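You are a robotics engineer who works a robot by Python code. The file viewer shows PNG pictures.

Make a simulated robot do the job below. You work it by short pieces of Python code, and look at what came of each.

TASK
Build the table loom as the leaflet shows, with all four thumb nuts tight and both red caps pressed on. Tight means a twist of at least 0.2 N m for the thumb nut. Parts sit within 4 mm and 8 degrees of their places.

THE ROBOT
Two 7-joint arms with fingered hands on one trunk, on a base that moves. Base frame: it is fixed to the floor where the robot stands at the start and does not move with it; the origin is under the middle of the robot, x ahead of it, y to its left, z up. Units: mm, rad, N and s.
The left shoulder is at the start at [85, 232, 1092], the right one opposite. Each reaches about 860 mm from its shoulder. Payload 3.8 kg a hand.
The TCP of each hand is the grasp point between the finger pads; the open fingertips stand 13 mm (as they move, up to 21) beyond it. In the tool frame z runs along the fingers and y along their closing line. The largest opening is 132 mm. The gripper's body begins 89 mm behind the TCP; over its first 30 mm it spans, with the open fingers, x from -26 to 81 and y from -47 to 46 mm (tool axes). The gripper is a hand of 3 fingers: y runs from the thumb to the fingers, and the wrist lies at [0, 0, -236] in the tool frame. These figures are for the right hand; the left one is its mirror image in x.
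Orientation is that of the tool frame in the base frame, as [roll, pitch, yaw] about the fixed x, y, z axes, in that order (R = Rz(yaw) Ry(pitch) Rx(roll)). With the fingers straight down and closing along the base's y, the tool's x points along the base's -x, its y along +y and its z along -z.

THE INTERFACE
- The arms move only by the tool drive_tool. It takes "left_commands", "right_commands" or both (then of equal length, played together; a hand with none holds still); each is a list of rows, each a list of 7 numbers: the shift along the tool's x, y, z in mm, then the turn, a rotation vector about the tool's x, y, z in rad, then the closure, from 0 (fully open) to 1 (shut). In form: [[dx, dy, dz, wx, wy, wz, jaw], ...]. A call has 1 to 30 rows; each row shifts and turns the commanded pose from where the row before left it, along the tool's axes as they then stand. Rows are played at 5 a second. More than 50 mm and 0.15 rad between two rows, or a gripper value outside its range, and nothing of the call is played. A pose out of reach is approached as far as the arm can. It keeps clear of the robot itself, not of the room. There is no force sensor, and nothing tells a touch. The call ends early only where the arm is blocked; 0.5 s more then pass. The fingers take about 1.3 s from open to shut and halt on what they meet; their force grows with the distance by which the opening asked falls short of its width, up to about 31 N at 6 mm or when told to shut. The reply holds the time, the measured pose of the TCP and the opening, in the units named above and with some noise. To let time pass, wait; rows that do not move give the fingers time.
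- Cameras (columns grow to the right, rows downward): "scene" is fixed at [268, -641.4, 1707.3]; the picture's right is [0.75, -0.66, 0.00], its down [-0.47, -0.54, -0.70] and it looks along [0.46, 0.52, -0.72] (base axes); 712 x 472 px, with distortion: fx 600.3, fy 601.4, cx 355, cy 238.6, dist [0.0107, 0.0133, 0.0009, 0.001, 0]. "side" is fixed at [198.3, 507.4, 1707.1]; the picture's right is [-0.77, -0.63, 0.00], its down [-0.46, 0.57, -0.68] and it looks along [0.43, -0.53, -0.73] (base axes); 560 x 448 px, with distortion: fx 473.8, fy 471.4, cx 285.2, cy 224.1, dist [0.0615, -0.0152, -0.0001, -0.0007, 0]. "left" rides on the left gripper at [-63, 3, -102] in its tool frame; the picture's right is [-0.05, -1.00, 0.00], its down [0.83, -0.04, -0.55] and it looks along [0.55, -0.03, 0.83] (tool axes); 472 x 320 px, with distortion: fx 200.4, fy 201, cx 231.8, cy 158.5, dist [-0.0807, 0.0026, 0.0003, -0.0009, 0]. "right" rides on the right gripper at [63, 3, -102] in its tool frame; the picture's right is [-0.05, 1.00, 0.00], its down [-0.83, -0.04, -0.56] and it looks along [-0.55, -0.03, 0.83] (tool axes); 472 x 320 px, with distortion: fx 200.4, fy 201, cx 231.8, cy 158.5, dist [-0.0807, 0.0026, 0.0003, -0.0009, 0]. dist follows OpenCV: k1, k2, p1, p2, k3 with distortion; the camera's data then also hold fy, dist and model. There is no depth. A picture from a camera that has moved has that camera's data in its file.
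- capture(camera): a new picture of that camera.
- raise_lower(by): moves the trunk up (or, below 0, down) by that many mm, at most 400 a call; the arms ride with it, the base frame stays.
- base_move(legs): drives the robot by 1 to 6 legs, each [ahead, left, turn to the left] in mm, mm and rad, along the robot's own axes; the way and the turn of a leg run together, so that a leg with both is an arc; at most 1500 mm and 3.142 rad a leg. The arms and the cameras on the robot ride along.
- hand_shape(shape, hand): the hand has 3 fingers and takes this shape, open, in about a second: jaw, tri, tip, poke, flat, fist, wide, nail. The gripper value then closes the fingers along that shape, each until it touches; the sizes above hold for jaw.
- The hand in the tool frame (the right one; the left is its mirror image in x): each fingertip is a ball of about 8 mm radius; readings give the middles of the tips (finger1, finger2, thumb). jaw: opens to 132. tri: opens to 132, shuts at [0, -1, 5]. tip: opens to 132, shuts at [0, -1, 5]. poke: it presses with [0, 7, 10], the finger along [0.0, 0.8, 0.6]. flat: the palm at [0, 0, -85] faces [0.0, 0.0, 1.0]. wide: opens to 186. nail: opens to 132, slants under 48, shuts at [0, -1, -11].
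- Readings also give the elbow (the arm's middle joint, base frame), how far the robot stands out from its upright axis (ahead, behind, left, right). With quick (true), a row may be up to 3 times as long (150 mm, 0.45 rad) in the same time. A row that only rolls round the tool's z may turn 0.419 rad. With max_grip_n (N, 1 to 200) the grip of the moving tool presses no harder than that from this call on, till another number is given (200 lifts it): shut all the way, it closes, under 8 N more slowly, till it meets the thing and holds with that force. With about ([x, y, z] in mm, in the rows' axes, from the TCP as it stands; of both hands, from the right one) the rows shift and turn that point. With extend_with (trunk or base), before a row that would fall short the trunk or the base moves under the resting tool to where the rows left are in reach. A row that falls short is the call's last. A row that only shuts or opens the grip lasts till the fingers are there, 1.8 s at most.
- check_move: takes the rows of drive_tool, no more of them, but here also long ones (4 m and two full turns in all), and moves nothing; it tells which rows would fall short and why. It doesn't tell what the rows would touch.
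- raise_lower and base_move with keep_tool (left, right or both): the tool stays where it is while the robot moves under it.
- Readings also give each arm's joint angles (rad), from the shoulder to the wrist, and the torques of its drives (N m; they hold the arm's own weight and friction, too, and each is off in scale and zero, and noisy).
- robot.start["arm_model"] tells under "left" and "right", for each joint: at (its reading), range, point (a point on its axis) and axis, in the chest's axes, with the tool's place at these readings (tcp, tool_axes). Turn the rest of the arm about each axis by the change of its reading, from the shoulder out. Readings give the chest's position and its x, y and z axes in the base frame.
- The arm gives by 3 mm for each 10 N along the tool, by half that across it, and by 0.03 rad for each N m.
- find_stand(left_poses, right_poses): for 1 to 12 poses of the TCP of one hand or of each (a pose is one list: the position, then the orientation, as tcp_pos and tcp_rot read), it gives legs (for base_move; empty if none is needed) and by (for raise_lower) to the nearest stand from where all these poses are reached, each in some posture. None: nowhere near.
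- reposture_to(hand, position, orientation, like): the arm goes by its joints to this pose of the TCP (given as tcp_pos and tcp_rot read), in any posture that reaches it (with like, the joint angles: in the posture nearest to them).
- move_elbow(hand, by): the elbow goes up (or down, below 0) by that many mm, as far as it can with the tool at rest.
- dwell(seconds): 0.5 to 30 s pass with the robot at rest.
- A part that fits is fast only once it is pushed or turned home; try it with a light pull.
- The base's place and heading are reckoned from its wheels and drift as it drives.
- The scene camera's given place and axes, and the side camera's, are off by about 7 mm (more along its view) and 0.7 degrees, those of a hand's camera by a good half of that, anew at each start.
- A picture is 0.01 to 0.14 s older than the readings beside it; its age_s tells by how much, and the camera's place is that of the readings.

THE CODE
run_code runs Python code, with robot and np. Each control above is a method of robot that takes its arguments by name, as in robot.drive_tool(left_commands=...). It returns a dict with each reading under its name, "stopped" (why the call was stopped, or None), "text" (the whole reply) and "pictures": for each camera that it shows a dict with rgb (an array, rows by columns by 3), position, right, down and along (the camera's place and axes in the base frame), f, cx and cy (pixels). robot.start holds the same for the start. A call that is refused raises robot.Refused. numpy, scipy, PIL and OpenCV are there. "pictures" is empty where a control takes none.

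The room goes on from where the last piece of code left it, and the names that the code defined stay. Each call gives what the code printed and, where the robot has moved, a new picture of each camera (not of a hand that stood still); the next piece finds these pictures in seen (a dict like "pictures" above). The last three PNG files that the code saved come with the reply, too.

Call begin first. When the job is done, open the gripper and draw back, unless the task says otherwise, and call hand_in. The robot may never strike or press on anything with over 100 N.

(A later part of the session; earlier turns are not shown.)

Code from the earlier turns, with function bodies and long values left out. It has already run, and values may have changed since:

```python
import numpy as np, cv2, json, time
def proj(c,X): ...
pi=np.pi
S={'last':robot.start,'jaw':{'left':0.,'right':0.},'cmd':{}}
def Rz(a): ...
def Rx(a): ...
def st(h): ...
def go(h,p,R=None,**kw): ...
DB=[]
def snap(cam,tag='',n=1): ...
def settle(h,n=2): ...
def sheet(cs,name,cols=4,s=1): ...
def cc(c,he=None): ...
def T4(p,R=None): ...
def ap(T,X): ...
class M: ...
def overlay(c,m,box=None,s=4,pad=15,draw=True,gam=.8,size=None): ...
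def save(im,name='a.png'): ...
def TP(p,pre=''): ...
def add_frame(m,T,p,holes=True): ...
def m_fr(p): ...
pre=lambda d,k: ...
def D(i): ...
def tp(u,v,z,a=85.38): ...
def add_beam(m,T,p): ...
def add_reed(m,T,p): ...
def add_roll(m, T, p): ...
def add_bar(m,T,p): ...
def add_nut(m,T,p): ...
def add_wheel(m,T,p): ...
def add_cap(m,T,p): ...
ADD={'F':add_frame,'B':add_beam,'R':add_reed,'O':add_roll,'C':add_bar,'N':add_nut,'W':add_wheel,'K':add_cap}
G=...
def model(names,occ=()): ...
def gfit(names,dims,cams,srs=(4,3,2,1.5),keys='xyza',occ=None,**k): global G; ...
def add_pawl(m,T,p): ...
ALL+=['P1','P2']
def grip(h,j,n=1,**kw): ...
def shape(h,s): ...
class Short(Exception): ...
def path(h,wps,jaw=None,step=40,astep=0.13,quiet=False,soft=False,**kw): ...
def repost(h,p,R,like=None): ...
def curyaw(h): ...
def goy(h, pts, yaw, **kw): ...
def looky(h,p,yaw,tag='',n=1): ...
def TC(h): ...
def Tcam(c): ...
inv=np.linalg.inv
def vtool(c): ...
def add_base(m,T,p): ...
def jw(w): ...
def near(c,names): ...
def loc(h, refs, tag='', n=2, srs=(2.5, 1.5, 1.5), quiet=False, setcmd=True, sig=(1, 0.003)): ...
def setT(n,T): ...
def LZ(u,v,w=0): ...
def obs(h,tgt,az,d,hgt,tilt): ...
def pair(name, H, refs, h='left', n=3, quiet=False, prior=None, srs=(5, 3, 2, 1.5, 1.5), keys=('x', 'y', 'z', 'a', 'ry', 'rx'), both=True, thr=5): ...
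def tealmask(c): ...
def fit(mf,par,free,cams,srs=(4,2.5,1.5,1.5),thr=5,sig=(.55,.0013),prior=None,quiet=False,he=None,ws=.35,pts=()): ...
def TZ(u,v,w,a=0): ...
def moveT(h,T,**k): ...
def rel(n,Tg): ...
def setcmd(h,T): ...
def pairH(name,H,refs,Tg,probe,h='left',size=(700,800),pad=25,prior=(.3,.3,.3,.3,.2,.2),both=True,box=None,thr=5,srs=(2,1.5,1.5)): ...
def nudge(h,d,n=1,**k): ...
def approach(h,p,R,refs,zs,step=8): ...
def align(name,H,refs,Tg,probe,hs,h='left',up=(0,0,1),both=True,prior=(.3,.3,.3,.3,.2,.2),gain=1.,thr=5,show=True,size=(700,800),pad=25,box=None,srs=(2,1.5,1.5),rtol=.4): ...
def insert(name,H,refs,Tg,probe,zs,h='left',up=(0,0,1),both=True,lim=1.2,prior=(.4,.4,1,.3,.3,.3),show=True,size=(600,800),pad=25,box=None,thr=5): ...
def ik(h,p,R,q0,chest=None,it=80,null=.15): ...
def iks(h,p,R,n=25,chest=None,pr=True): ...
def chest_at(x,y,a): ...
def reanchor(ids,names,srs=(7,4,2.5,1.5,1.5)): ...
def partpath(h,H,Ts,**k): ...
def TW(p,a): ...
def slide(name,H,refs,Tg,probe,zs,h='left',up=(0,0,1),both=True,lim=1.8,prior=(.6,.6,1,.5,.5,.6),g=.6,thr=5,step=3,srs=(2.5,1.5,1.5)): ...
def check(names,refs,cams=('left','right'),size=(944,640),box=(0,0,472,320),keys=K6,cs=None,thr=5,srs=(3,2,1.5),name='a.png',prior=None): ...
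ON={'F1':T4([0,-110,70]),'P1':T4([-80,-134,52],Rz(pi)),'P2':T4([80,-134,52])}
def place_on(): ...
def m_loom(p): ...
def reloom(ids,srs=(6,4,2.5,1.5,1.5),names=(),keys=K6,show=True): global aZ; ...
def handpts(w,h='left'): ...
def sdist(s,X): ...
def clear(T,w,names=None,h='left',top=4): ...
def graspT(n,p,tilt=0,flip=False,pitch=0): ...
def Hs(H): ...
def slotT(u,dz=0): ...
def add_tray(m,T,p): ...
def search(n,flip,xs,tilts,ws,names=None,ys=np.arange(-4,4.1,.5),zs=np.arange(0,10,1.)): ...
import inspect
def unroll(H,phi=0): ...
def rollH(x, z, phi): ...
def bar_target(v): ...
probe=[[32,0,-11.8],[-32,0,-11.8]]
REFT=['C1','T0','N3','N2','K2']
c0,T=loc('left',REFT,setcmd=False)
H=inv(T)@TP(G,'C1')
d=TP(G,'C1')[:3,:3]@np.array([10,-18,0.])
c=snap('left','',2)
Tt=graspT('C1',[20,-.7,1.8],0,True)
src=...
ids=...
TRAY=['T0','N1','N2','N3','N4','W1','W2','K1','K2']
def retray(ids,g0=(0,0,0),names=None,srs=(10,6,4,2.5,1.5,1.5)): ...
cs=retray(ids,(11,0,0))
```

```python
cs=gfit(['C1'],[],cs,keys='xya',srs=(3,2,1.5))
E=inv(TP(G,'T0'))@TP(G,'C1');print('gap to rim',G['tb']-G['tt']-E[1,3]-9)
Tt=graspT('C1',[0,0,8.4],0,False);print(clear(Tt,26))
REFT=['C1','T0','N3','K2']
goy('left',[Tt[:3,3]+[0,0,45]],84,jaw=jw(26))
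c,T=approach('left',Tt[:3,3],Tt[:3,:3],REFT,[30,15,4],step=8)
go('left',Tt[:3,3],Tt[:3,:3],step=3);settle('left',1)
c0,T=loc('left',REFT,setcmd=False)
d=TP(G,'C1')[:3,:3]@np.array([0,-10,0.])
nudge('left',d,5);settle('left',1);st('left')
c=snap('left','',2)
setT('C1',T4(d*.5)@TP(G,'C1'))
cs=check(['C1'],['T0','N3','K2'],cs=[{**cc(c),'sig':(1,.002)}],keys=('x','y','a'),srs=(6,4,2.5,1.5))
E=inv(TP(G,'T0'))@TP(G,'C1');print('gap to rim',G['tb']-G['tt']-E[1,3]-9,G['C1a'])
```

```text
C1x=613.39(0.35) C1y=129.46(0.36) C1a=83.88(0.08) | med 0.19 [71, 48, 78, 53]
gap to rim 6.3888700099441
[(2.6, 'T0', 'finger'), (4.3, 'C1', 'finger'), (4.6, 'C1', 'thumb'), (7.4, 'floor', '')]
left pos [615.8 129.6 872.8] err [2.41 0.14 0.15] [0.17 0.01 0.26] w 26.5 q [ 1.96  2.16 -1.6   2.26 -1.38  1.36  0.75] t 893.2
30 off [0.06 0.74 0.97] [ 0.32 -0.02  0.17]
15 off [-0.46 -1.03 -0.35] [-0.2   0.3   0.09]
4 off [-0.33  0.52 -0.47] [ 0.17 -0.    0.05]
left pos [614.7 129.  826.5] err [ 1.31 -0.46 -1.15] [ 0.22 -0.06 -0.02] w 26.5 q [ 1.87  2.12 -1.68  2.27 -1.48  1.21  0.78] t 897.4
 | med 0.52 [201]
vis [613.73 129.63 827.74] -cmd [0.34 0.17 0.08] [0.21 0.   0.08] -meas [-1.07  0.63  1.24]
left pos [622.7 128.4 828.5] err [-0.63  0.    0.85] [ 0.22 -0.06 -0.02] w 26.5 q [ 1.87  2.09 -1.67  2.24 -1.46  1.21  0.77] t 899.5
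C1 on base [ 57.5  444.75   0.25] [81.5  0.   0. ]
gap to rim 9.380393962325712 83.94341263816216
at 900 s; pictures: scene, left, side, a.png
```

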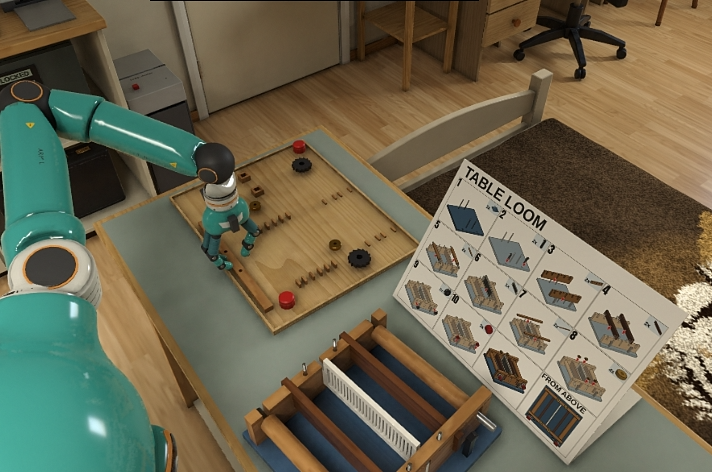

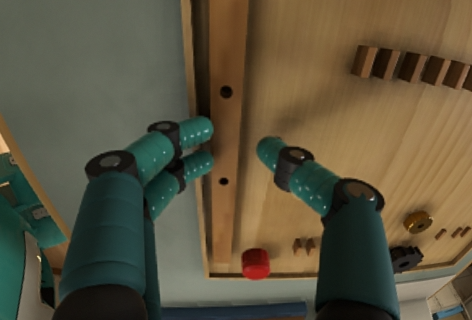

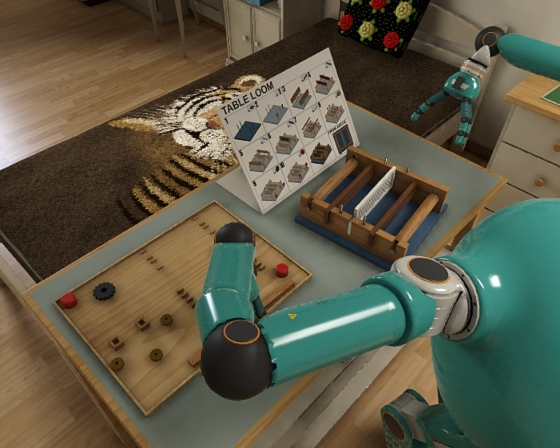

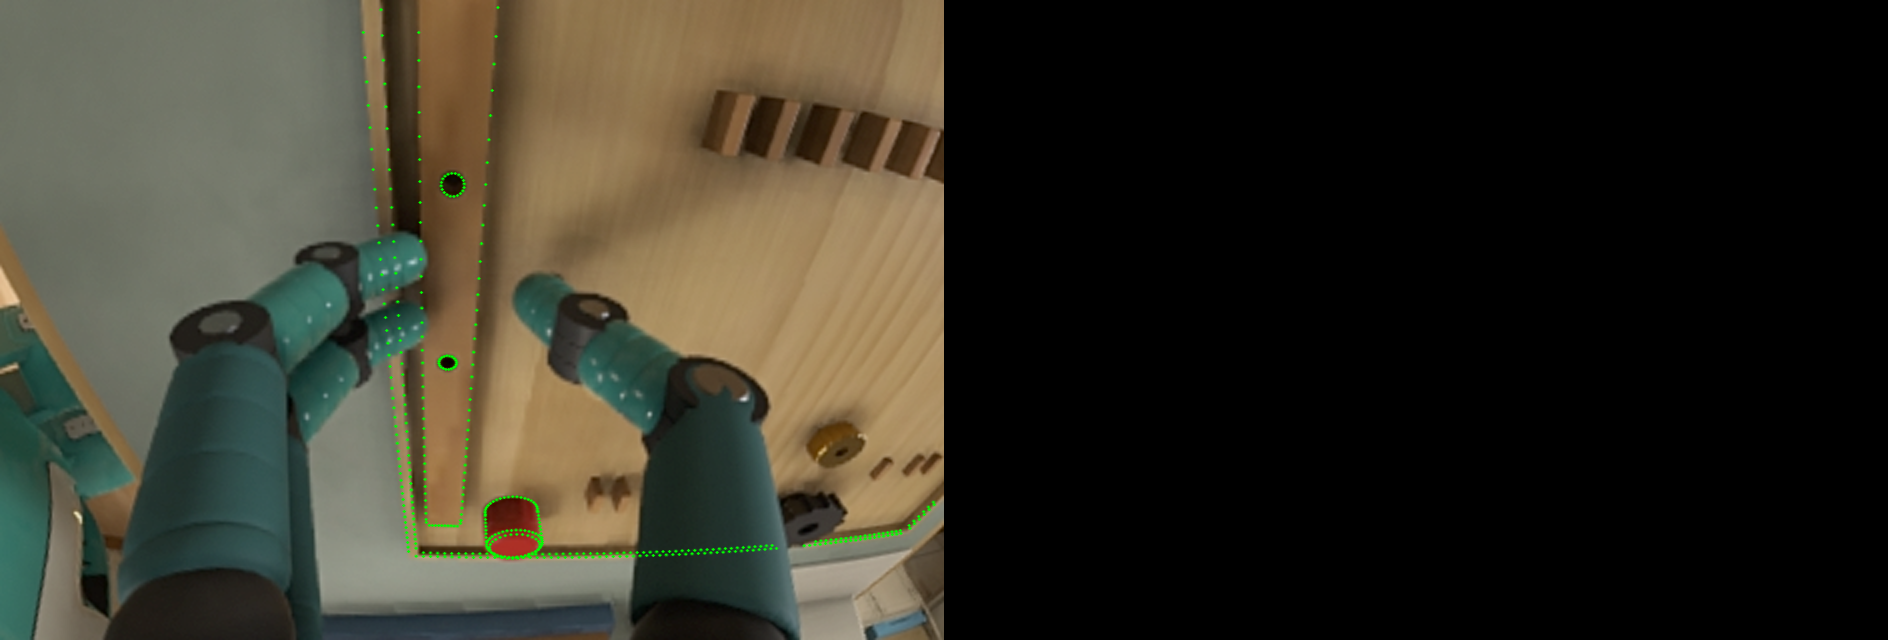

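```python
d=TP(G,'C1')[:3,:3]@np.array([5,-12,0.])
nudge('left',d,6);settle('left',1)
nudge('left',[-3,0,12],2);settle('left',1)
c=snap('left','',2)
setT('C1',T4(d)@TP(G,'C1'))
cs=check(['C1'],['T0','N3','K2'],cs=[{**cc(c),'sig':(1,.002)}],keys=('x','y','a'),srs=(6,4,2.5,1.5))
E=inv(TP(G,'T0'))@TP(G,'C1');print('gap to rim',G['tb']-G['tt']-E[1,3]-9,G['C1a'])
for y in(0,1): print(clear(graspT('C1',[-22,y,1.5],0,False),23,top=5))
Hh=inv(graspT('C1',[-22,0,1.5],0,False))@TP(G,'C1');print('   loom',clear(bar_target(110)@inv(Hh),24,names=['R1','B1','B2','F2'],top=5))
```

```text
C1 on base [ 70.29 445.59   0.25] [81.7  0.   0. ]
gap to rim 21.932713919721692 84.14156770891977
[(0.5, 'floor', ''), (1.9, 'T0', 'finger'), (2.4, 'C1', 'finger'), (2.4, 'C1', 'thumb'), (42.5, 'T0', 'thumb')]
[(0.5, 'floor', ''), (1.3, 'T0', 'finger'), (1.4, 'C1', 'thumb'), (3.4, 'C1', 'finger'), (41.5, 'T0', 'thumb')]
   loom [(5.6, 'F2', 'thumb'), (6.3, 'F2', 'finger'), (8.4, 'R1', 'thumb'), (13.9, 'R1', 'finger'), (16.7, 'B1', 'finger')]
at 902 s; pictures: scene, left, side, a.png
```

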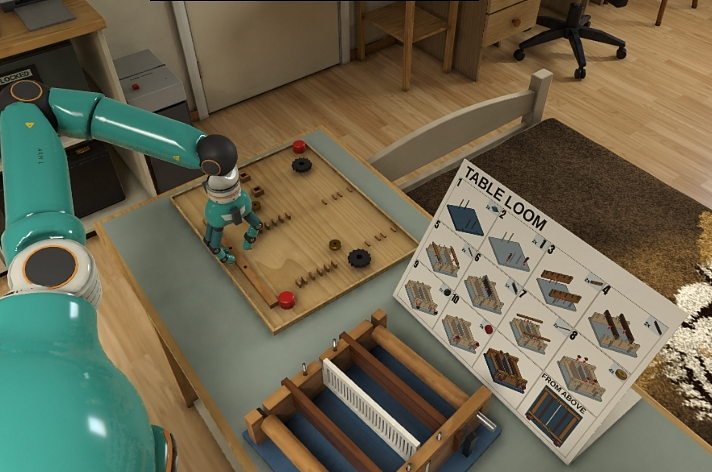

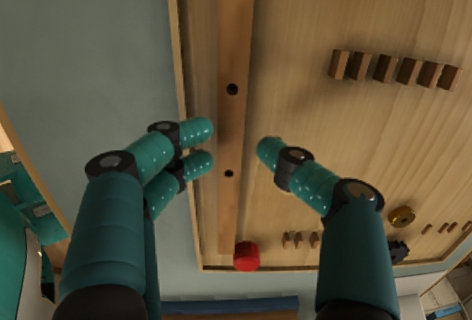

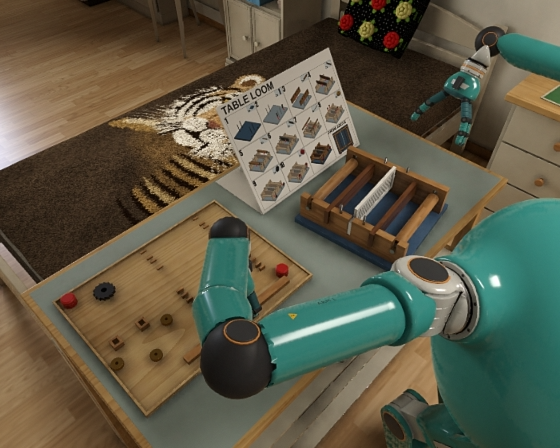

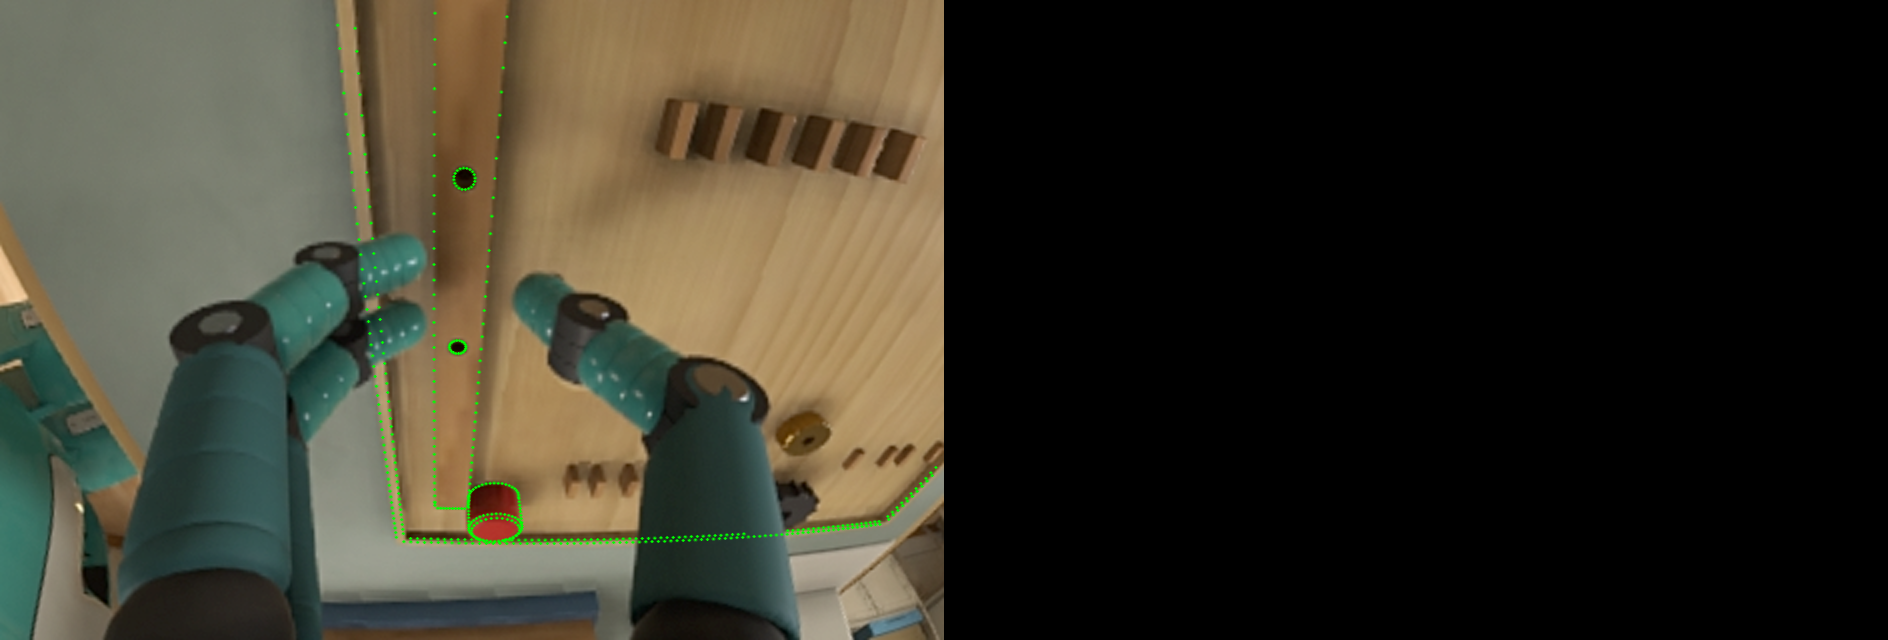

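```python
Tt=graspT('C1',[-22,0,1.3],0,False)
grip('left',jw(23),1)
go('left',Tt[:3,3]+[0,0,18],Tt[:3,:3],step=10)
REFT=['C1','T0','K2','N4']
c,T=approach('left',Tt[:3,3],Tt[:3,:3],REFT,[18,11,4],step=8)
go('left',Tt[:3,3],Tt[:3,:3],step=3);settle('left',1)
c0,T=loc('left',REFT,setcmd=False);H=inv(T)@TP(G,'C1');print(Hs(H))
grip('left',1,1,max_grip_n=6);st('left');print(S['last']['left_fingertips']);grip('left',1,1,max_grip_n=16);st('left');print(S['last']['left_fingertips'])
ALL.remove('C1');REFT.remove('C1')
nudge('left',[0,0,25],6);settle('left',1)
cs,T,H2=pair('C1',H,REFT,both=False,prior=(1,1,1,2,2,3));print(Hs(H2))
save(overlay(cs[0],model(['C1']+REFT)(G),box=(0,0,472,320),size=(944,640)),'a.png')
```

```text
left pos [628.4 107.5 838.7] err [ 1.55 -1.02  0.15] [ 0.21 -0.17 -0.28] w 22.3 q [ 1.87  2.05 -1.61  2.24 -1.45  1.25  0.83] t 904.1
18 off [-0.67 -0.12  0.29] [ 0.08  0.01 -0.14]
11 off [ 1.07 -0.41 -0.32] [ 0.11 -0.05 -0.2 ]
4 off [-0.44 -0.55 -0.46] [ 0.18 -0.12 -0.16]
left pos [628.1 107.9 821.2] err [ 1.25 -0.62  0.65] [ 0.15 -0.22 -0.17] w 22.3 q [ 1.83  2.03 -1.64  2.24 -1.48  1.19  0.84] t 907.2
 | med 0.42 [238]
vis [626.66 108.8  820.59] -cmd [-0.19  0.28  0.03] [ 0.18 -0.09 -0.16] -meas [-1.24  0.7  -0.51]
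[-21.74  -0.15   1.4    0.07   0.18   0.16]
left pos [628.2 108.  821.6] err [ 1.35 -0.52  1.05] [ 0.26 -0.23 -0.17] w 10.4 q [ 1.83  2.03 -1.64  2.24 -1.48  1.19  0.84] t 908.2
[[-12.5, 15.5, 5.9], [12.5, 14.8, 5.7], [0.4, -17.0, 4.6]]
left pos [627.9 107.7 821.4] err [ 1.05 -0.82  0.85] [ 0.27 -0.18 -0.17] w 13.5 q [ 1.83  2.03 -1.64  2.24 -1.48  1.19  0.84] t 908.8
[[-12.0, 14.8, 5.3], [12.4, 15.4, 4.6], [0.4, -14.3, 4.1]]
C1x=628.00(0.14) C1y=130.55(0.28) C1z=844.62(0.53) C1a=84.01(0.09) C1ry=0.58(0.22) C1rx=0.08(2.18) | med 0.43 [224]
[-21.03   0.03   1.61   0.16   0.8    0.02]
at 911 s; pictures: scene, left, side, a.png
```

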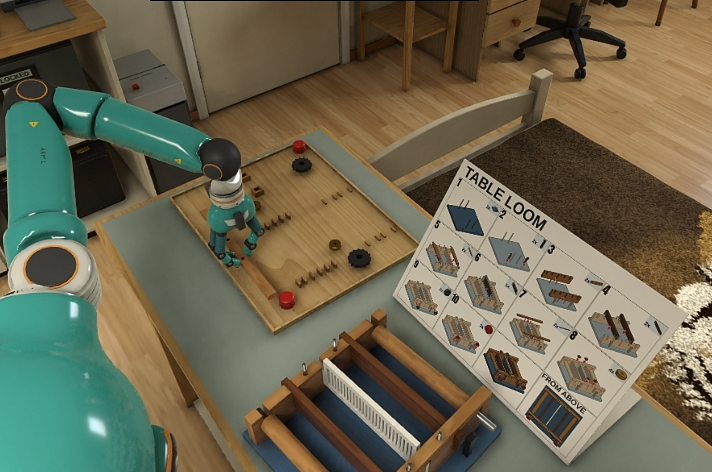

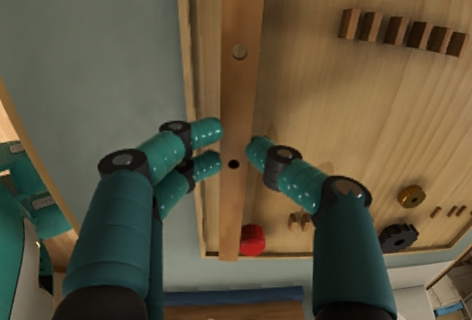

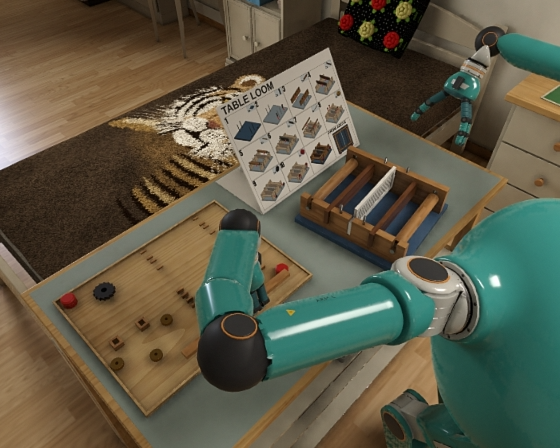

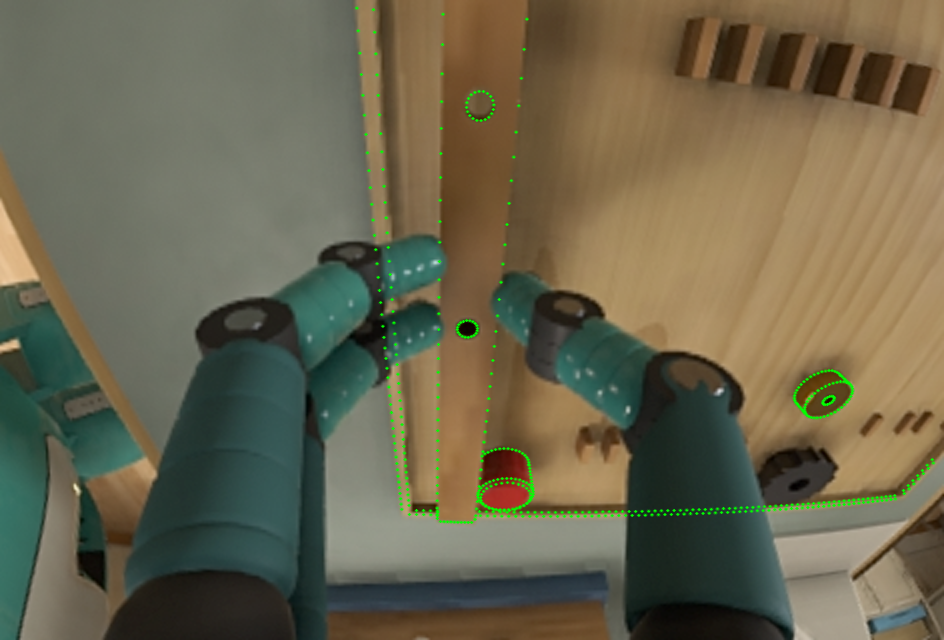

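```python
H=H2.copy()
Tg=TZ(-.3,109.7,82.1,0)
go('right',*obs('right',LZ(0,110,90),75,230,70,35))
nudge('left',[15,0,60],3)
partpath('left',H,[TW([680,80,955],70),TW([690,-20,958],30),TW([660,-130,960],2.4),T4([0,0,58])@Tg,T4([0,0,37])@Tg],step=25,astep=.1);settle('left',1)
REFZ=['Z0','F1','F2','B1','B2','R1','C2']
cs,T,H2=pair('C1',H,REFZ,prior=(.6,.6,.6,1,1.2,2));print(Hs(H2));print(inv(Tg)@TP(G,'C1'))
H=H2.copy();setcmd('left',T)
cs,T,H2=align('C1',H,REFZ,Tg,probe,[32.5,29.5],prior=(.5,.5,.6,.4,.6,1.),show=False);print(Hs(H2))
sheet([overlay(c,model(['C1']+REFZ)(G),box=b,size=(840,900)) for c,b in zip(cs,[(120,0,360,260),(140,80,340,260)])],'a.png',2)
```

```text
right pos [ 516.  -427.7  980.2] err [2.34 2.35 1.2 ] [ 0.07  0.01 -0.  ] w 132.0 q [ 1.87  1.49 -1.09  2.03  2.21 -1.19 -2.29] t 912.1
left pos [ 551.8 -208.7  940.1] err [-0.07  0.41  0.68] [-0.21 -0.18 -0.17] w 14.1 q [ 2.15  1.08 -1.29  2.15 -1.29  1.56  0.38] t 917.9
C1x=571.73(0.18) C1y=-209.86(0.18) C1z=938.42(0.21) C1a=2.12(0.07) C1ry=-0.40(0.11) C1rx=-7.93(0.66) | med 0.33 [355, 820]
[-21.11  -0.55   1.64  -7.56   0.61   0.11]
[[ 1.    0.01 -0.01 -1.25]
 [-0.01  0.99  0.14 -1.61]
 [ 0.01 -0.14  0.99 37.31]
 [ 0.    0.    0.    1.  ]]
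32.5 err [[0.26, 2.47, 1.15], [0.26, 2.53, 0.68]] rot [ 0.5  -0.42 -0.06]
29.5 err [[0.37, -0.32, 0.49], [0.38, -0.23, -0.04]] rot [ 0.51 -0.48 -0.08]
[-21.33  -0.54   0.69  -6.93   0.19   0.15]
at 920 s; pictures: scene, right, left, side, a.png
```

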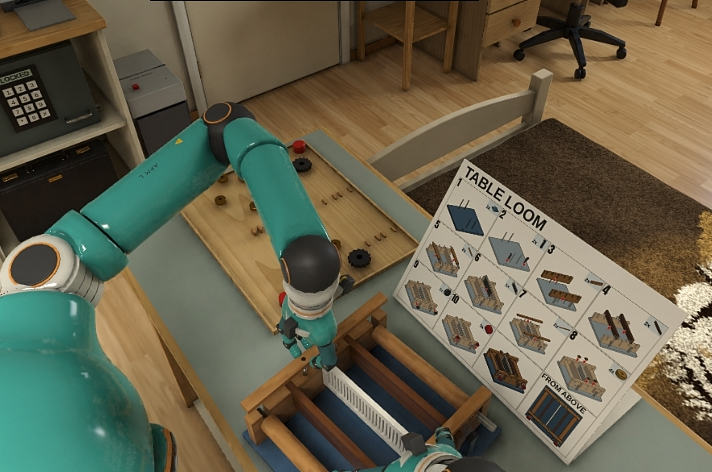

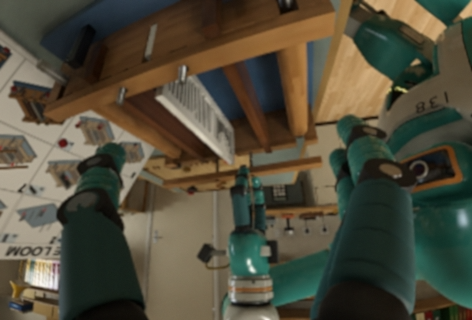

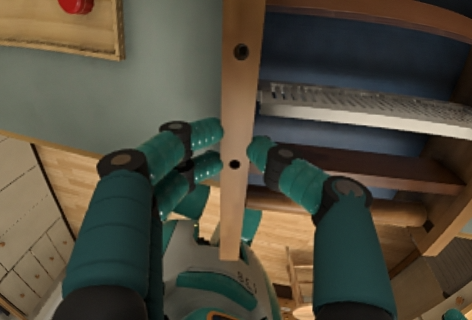

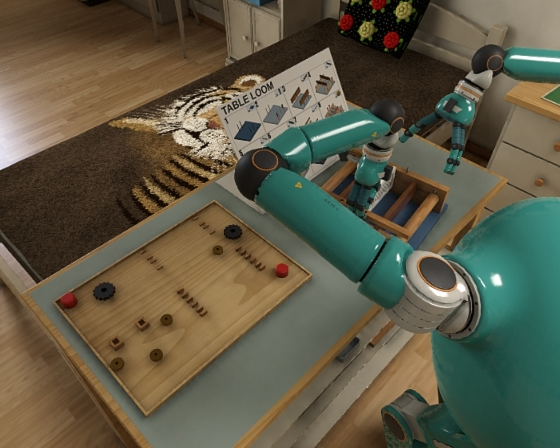

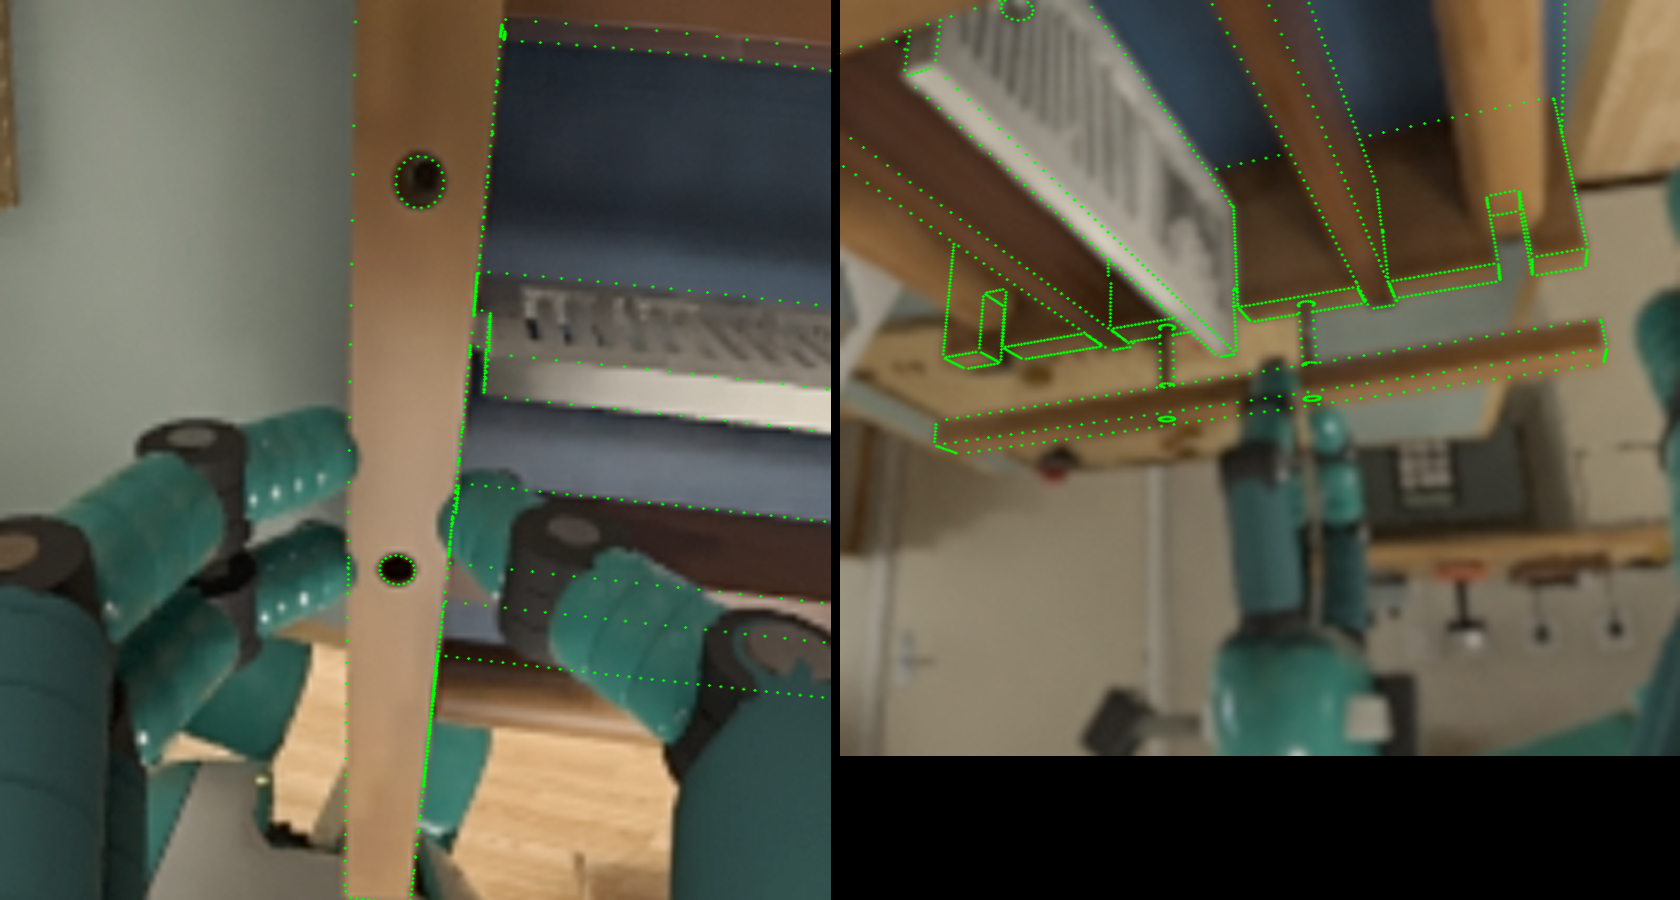

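```python
def setroll(H,r):
    cur=Hs(H)[3];o=H.copy();o[:3,:3]=H[:3,:3]@Rx(np.radians(r-cur))
    if abs(Hs(o)[3]-r)>.5: o[:3,:3]=H[:3,:3]@Rx(np.radians(cur-r))
    return o
def holeview(c,name,pts,r,rolls=(0,),s=16,d=11.8,extra=None):
    out=[]
    for p in pts:
        Tn=TP(G,name);u,v=proj(c,ap(Tn,[p]))[0];x0,y0=int(u)-14,int(v)-14
        im=cv2.resize((255*(c['rgb'][max(y0,0):y0+28,x0:x0+28]/255.)**.5).astype(np.uint8),None,fx=s,fy=s,interpolation=cv2.INTER_CUBIC);y0=max(y0,0)
        o=np.zeros((28*s,28*s,3),np.uint8);o[:im.shape[0],:im.shape[1]]=im;raw=o.copy()
        t=np.linspace(0,2*pi,24,endpoint=False);ring=np.c_[np.cos(t),np.sin(t),0*t]
        L=[(ap(Tn,ring*r+p),(0,255,0))]+[(ap(Tn@T4([0,0,0],Rx(np.radians(k))),ring*r+p-[0,0,d]),col) for k,col in zip(rolls,[(255,255,0),(255,0,255)])]
        if extra is not None: L+=[(ring*2.9+e,(0,255,255)) for e in extra]
        for X,col in L:
            for a,b in proj(c,X): cv2.circle(o,(int((a-x0+.5)*s),int((b-y0+.5)*s)),2,col,-1)
        out+=[raw,o]
    return np.hstack(out)
H=setroll(H2,1.5);print(Hs(H))
moveT('left',T4([0,0,33])@Tg@inv(H),step=3,astep=.04);settle('left',1)
cs,T,H2=pair('C1',H,REFZ,prior=(.5,.5,.6,.4,.6,.05),both=False);print(Hs(H2));print(inv(Tg)@TP(G,'C1'))
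save(holeview(cs[0],'C1',np.array([[32,0,0],[-32,0,0.]]),3.3,rolls=(0,-8.5),extra=[LZ(31.7,109.7,96.8)]),'a.png')
```

```text
[-21.33  -0.54   0.69   1.5    0.19   0.15]
left pos [ 551.3 -208.8  934.4] err [-0.27 -0.31 -0.3 ] [-0.72  0.16  0.25] w 14.0 q [ 2.11  1.11 -1.27  2.17 -1.31  1.53  0.37] t 921.7
C1x=572.76(0.22) C1y=-208.93(0.12) C1z=932.67(0.41) C1a=2.61(0.08) C1ry=0.96(0.19) C1rx=-0.71(0.05) | med 0.29 [400]
[-21.64  -0.29   0.76   1.5    1.09   0.4 ]
[[ 1.   -0.    0.02 -0.17]
 [ 0.    1.    0.01 -0.73]
 [-0.02 -0.01  1.   31.56]
 [ 0.    0.    0.    1.  ]]
at 922 s; pictures: scene, left, side, a.png
```

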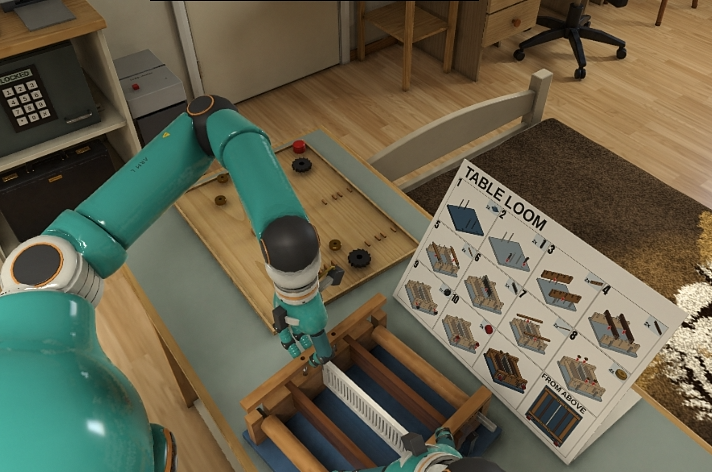

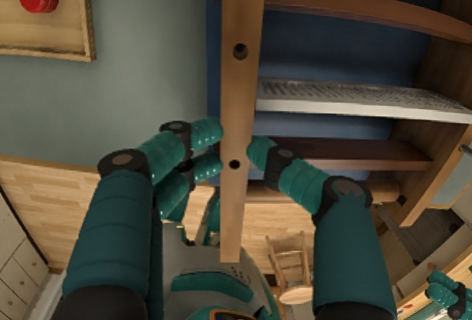

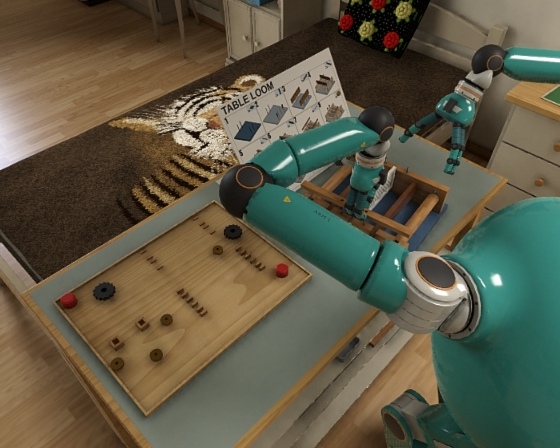

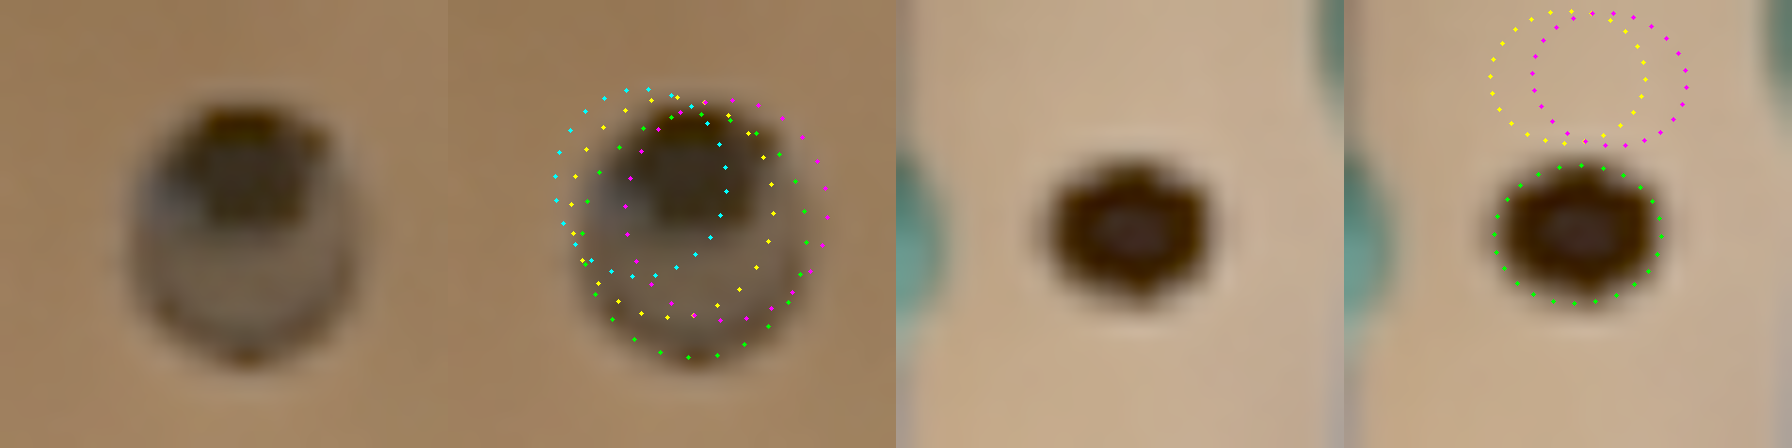

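```python
H=H2.copy();setcmd('left',T)
cs,T,H2=align('C1',H,REFZ,Tg,probe,[29],prior=(.5,.5,.6,.4,.5,.05),show=False,both=False);print(Hs(H2))
cs,T,H_=slide('C1',H,REFZ,Tg,probe,[26.5,24,21],lim=1.8,step=2.5,prior=(.6,.6,1,.5,.8,.3),both=False)
sheet([overlay(c,model(['C1']+REFZ)(G),box=b,size=(840,900)) for c,b in zip([cs[0],cc(snap('right'))],[(120,0,360,260),(140,80,340,260)])],'a.png',2)
```

```text
29 err [[-0.03, -0.98, -0.52], [-0.02, -1.21, -0.02]] rot [0.09 0.45 0.21]
[-21.8   -0.26   0.93   1.48   1.23   0.44]
26.5 err [[-0.5, -1.0, 0.2], [-0.5, -1.1, -0.6]] rot [-0.3 -0.7  0. ] slip [-0.  -0.2  0. ] tq [12.82, 3.48, 4.96] cam2 [ 610.9 -199.7 1031.7]
24 err [[0.1, -0.9, 0.7], [0.1, -0.6, 0.2]] rot [-0.4 -0.5 -0.3] slip [-0.1 -0.3  0. ] tq [12.64, 3.25, 4.68] cam2 [ 611.4 -199.1 1029.8]
21 err [[-0.1, -0.5, 0.9], [-0.1, -0.2, 0.4]] rot [-0.2 -0.4 -0.2] slip [-0.2 -0.6 -0. ] tq [13.61, 3.55, 4.39] cam2 [ 610.7 -199.  1027.2]
at 926 s; pictures: scene, left, side, a.png
```

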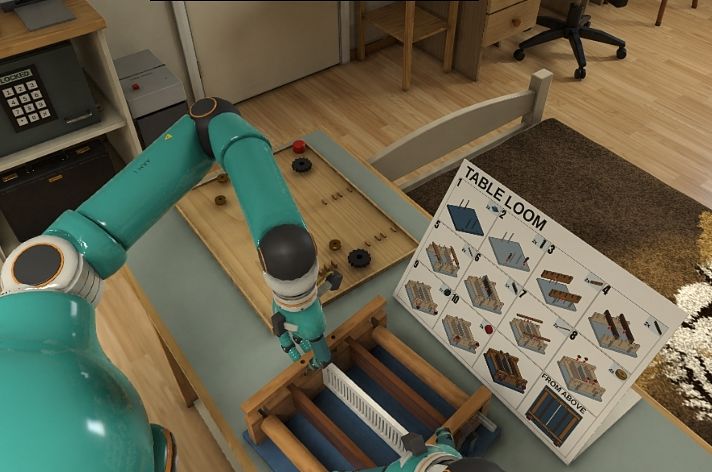

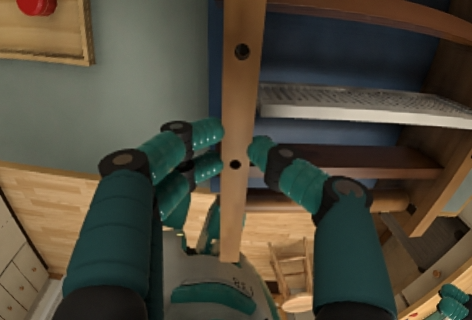

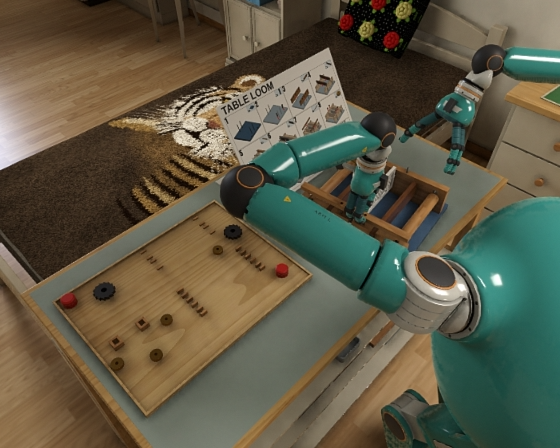

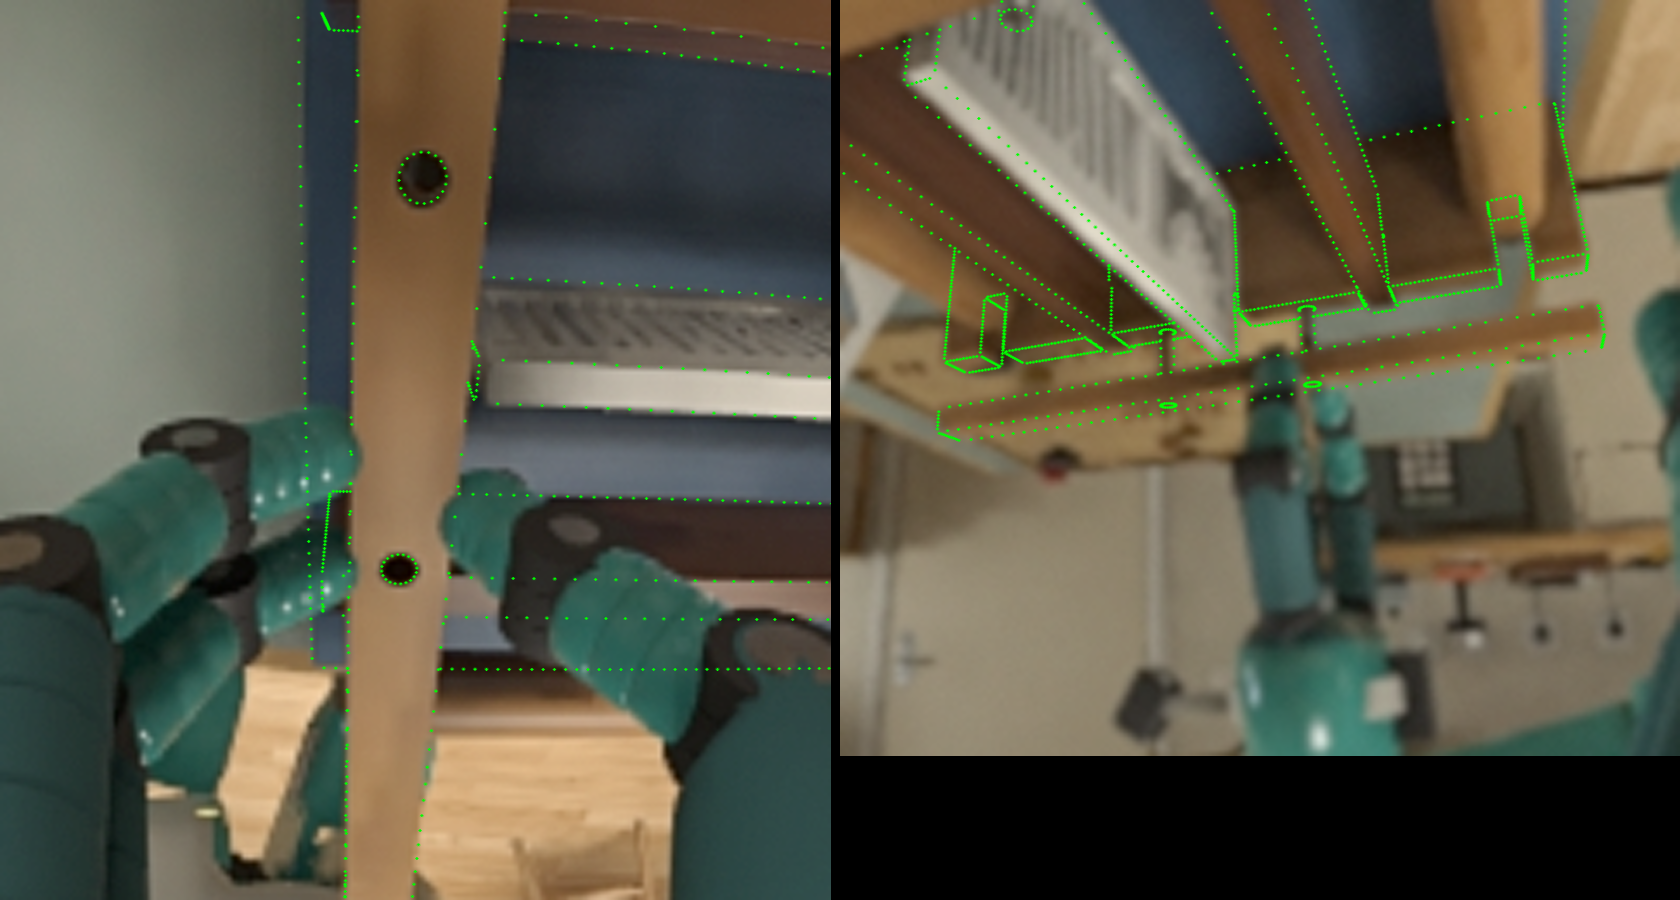

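```python
cs,T,H_=slide('C1',H,REFZ,Tg,probe,[15,8,1.5],lim=2.2,step=2.5,prior=(.6,.6,1,.5,.8,.3),both=True,g=.15)
E=inv(Tg)@TP(G,'C1')
if E[2,3]<4:
    nudge('left',[0,0,-2.2]);settle('left',1)
    grip('left',jw(26),2,max_grip_n=8)
    nudge('left',[0,0,45],4);settle('left',1)
    setT('C1',Tg);ALL.append('C1');ON['C1']=inv(TP(G,'Z0'))@Tg
    ids=[snap('left','',2)['id'],snap('right','',2)['id']]
    cs=reloom(ids,srs=(3,2,1.5),names=['C1','R1'],keys=('x','y','z','a'))
```

```text
15 err [[0.1, -0.3, 2.0], [0.1, 0.0, 1.3]] rot [-0.3 -0.6 -0.3] slip [-0.3 -0.6 -0.9] tq [12.25, 3.5, 4.1] cam2 [ 482.2 -535.  1027.9]
8 err [[0.1, -0.0, 4.9], [0.1, 0.2, 4.8]] rot [-0.3 -0.1 -0.2] slip [-0.6 -0.5 -1. ] tq [10.63, 3.25, 2.91] cam2 [ 482.1 -534.9 1028. ]
held up
at 929 s; pictures: scene, left, side
```

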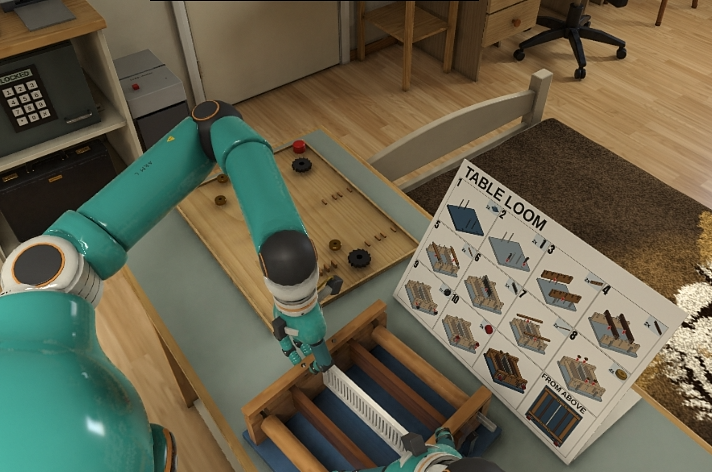

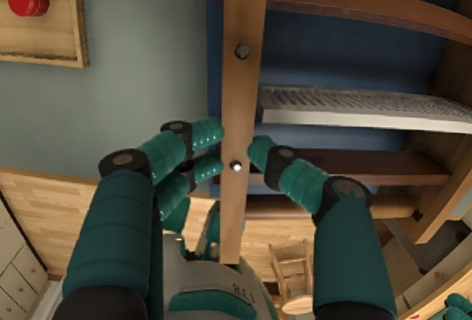

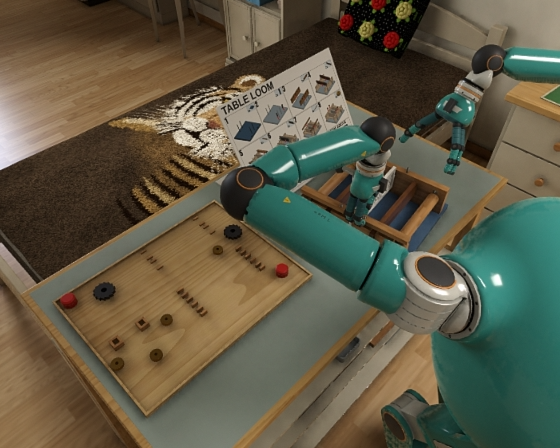

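```python
Rc=S['cmd']['left'][1]
nudge('left',np.array([0,0,4.])+Rc@np.array([-.4,-1.2,0]));settle('left',1)
grip('left',1,1,max_grip_n=5)
for k in range(4):
    nudge('left',[0,0,-3]);settle('left',1)
    cs,T,H_=pair('C1',H,REFZ,prior=(.6,.6,1.5,.5,.8,.3),quiet=True,n=2)
    E=inv(Tg)@TP(G,'C1');print(E[:3,3],(H_-H)[:3,3],S['last']['left_joint torques'][:3])
    if E[2,3]<2 or (H_-H)[2,3]<-2.5: break
```

```text
[0.22 0.13 8.52] [ 0.   -0.51  1.01] [13.0, 3.53, 4.73]
[0.77 0.34 5.57] [-0.24 -0.6   0.79] [12.96, 3.91, 4.6]
[1.16 0.55 3.18] [-0.45 -0.89  0.43] [12.67, 4.1, 4.49]
[ 0.74  0.38 -0.05] [-0.43 -1.    0.9 ] [12.12, 3.01, 3.97]
at 933 s; pictures: scene, left, side
```

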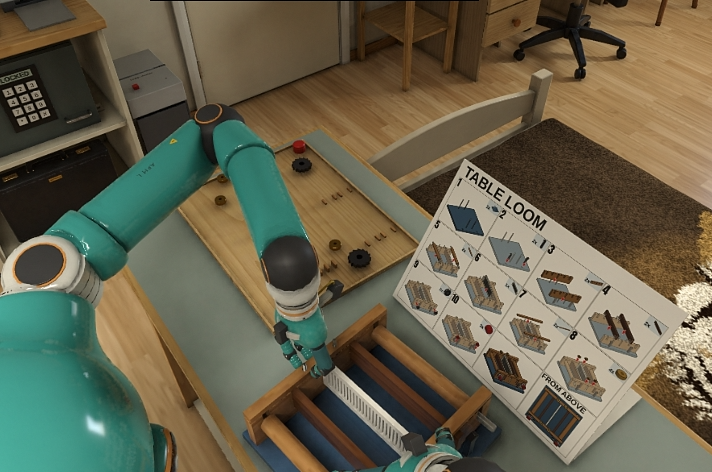

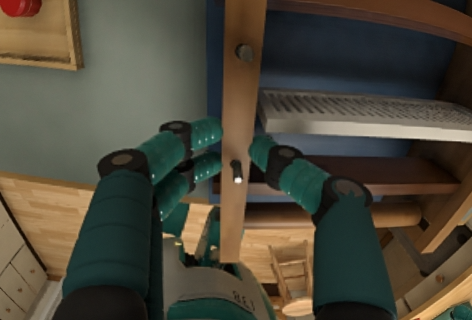

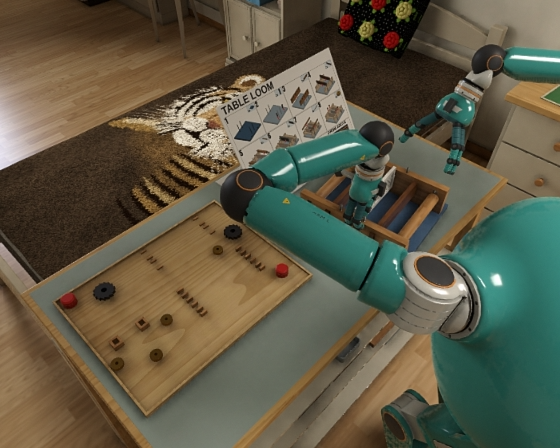

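```python
grip('left',jw(26),2,max_grip_n=8)
nudge('left',[0,0,45],4);settle('left',1)
setT('C1',Tg);ALL.append('C1');ON['C1']=inv(TP(G,'Z0'))@Tg
ids=[snap('left','',2)['id'],snap('right','',2)['id']]
go('right',*obs('right',LZ(0,-115,85),80,190,45,35))
grip('left',0,1)
ids+=[snap('right','',2)['id'],looky('left',LZ(0,60,135),-87,'loom',2),looky('left',LZ(0,-60,135),-30,'loom',2),looky('left',LZ(0,-70,135),92,'loom',2),looky('left',LZ(10,50,135),30,'loom',2)]
cs=reloom(ids,srs=(3,2,1.5),names=['C1','C2','R1','O1','O2'],keys=('x','y','z','a'))
```

```text
right pos [ 552.5 -622.   950.3] err [ 2.7  -2.21  1.3 ] [0.02 0.07 0.07] w 132.0 q [ 1.75  1.46 -1.13  1.36  2.29 -1.55 -2.97] t 937.9
Z0x=577.80(0.22) Z0y=-318.07(0.22) Z0a=2.46(0.03) | med 0.36 [481, 796, 893, 382, 653, 304, 648]
C1 on base [  0.5  110.62  82.5 ] [-0.16  0.    0.  ]
C2 on base [  -1.1  -109.65   82.56] [-0.22  0.11  0.  ]
R1 on base [-1.08 -0.77 92.59] [90.01  0.33 -0.34]
O1 on base [117.93   0.3   45.8 ] [-90.19  -0.41   0.  ]
O2 on base [-119.51    0.51   45.95] [-89.84  -0.42  -0.  ]
at 952 s; pictures: scene, right, left, side, a.png
```

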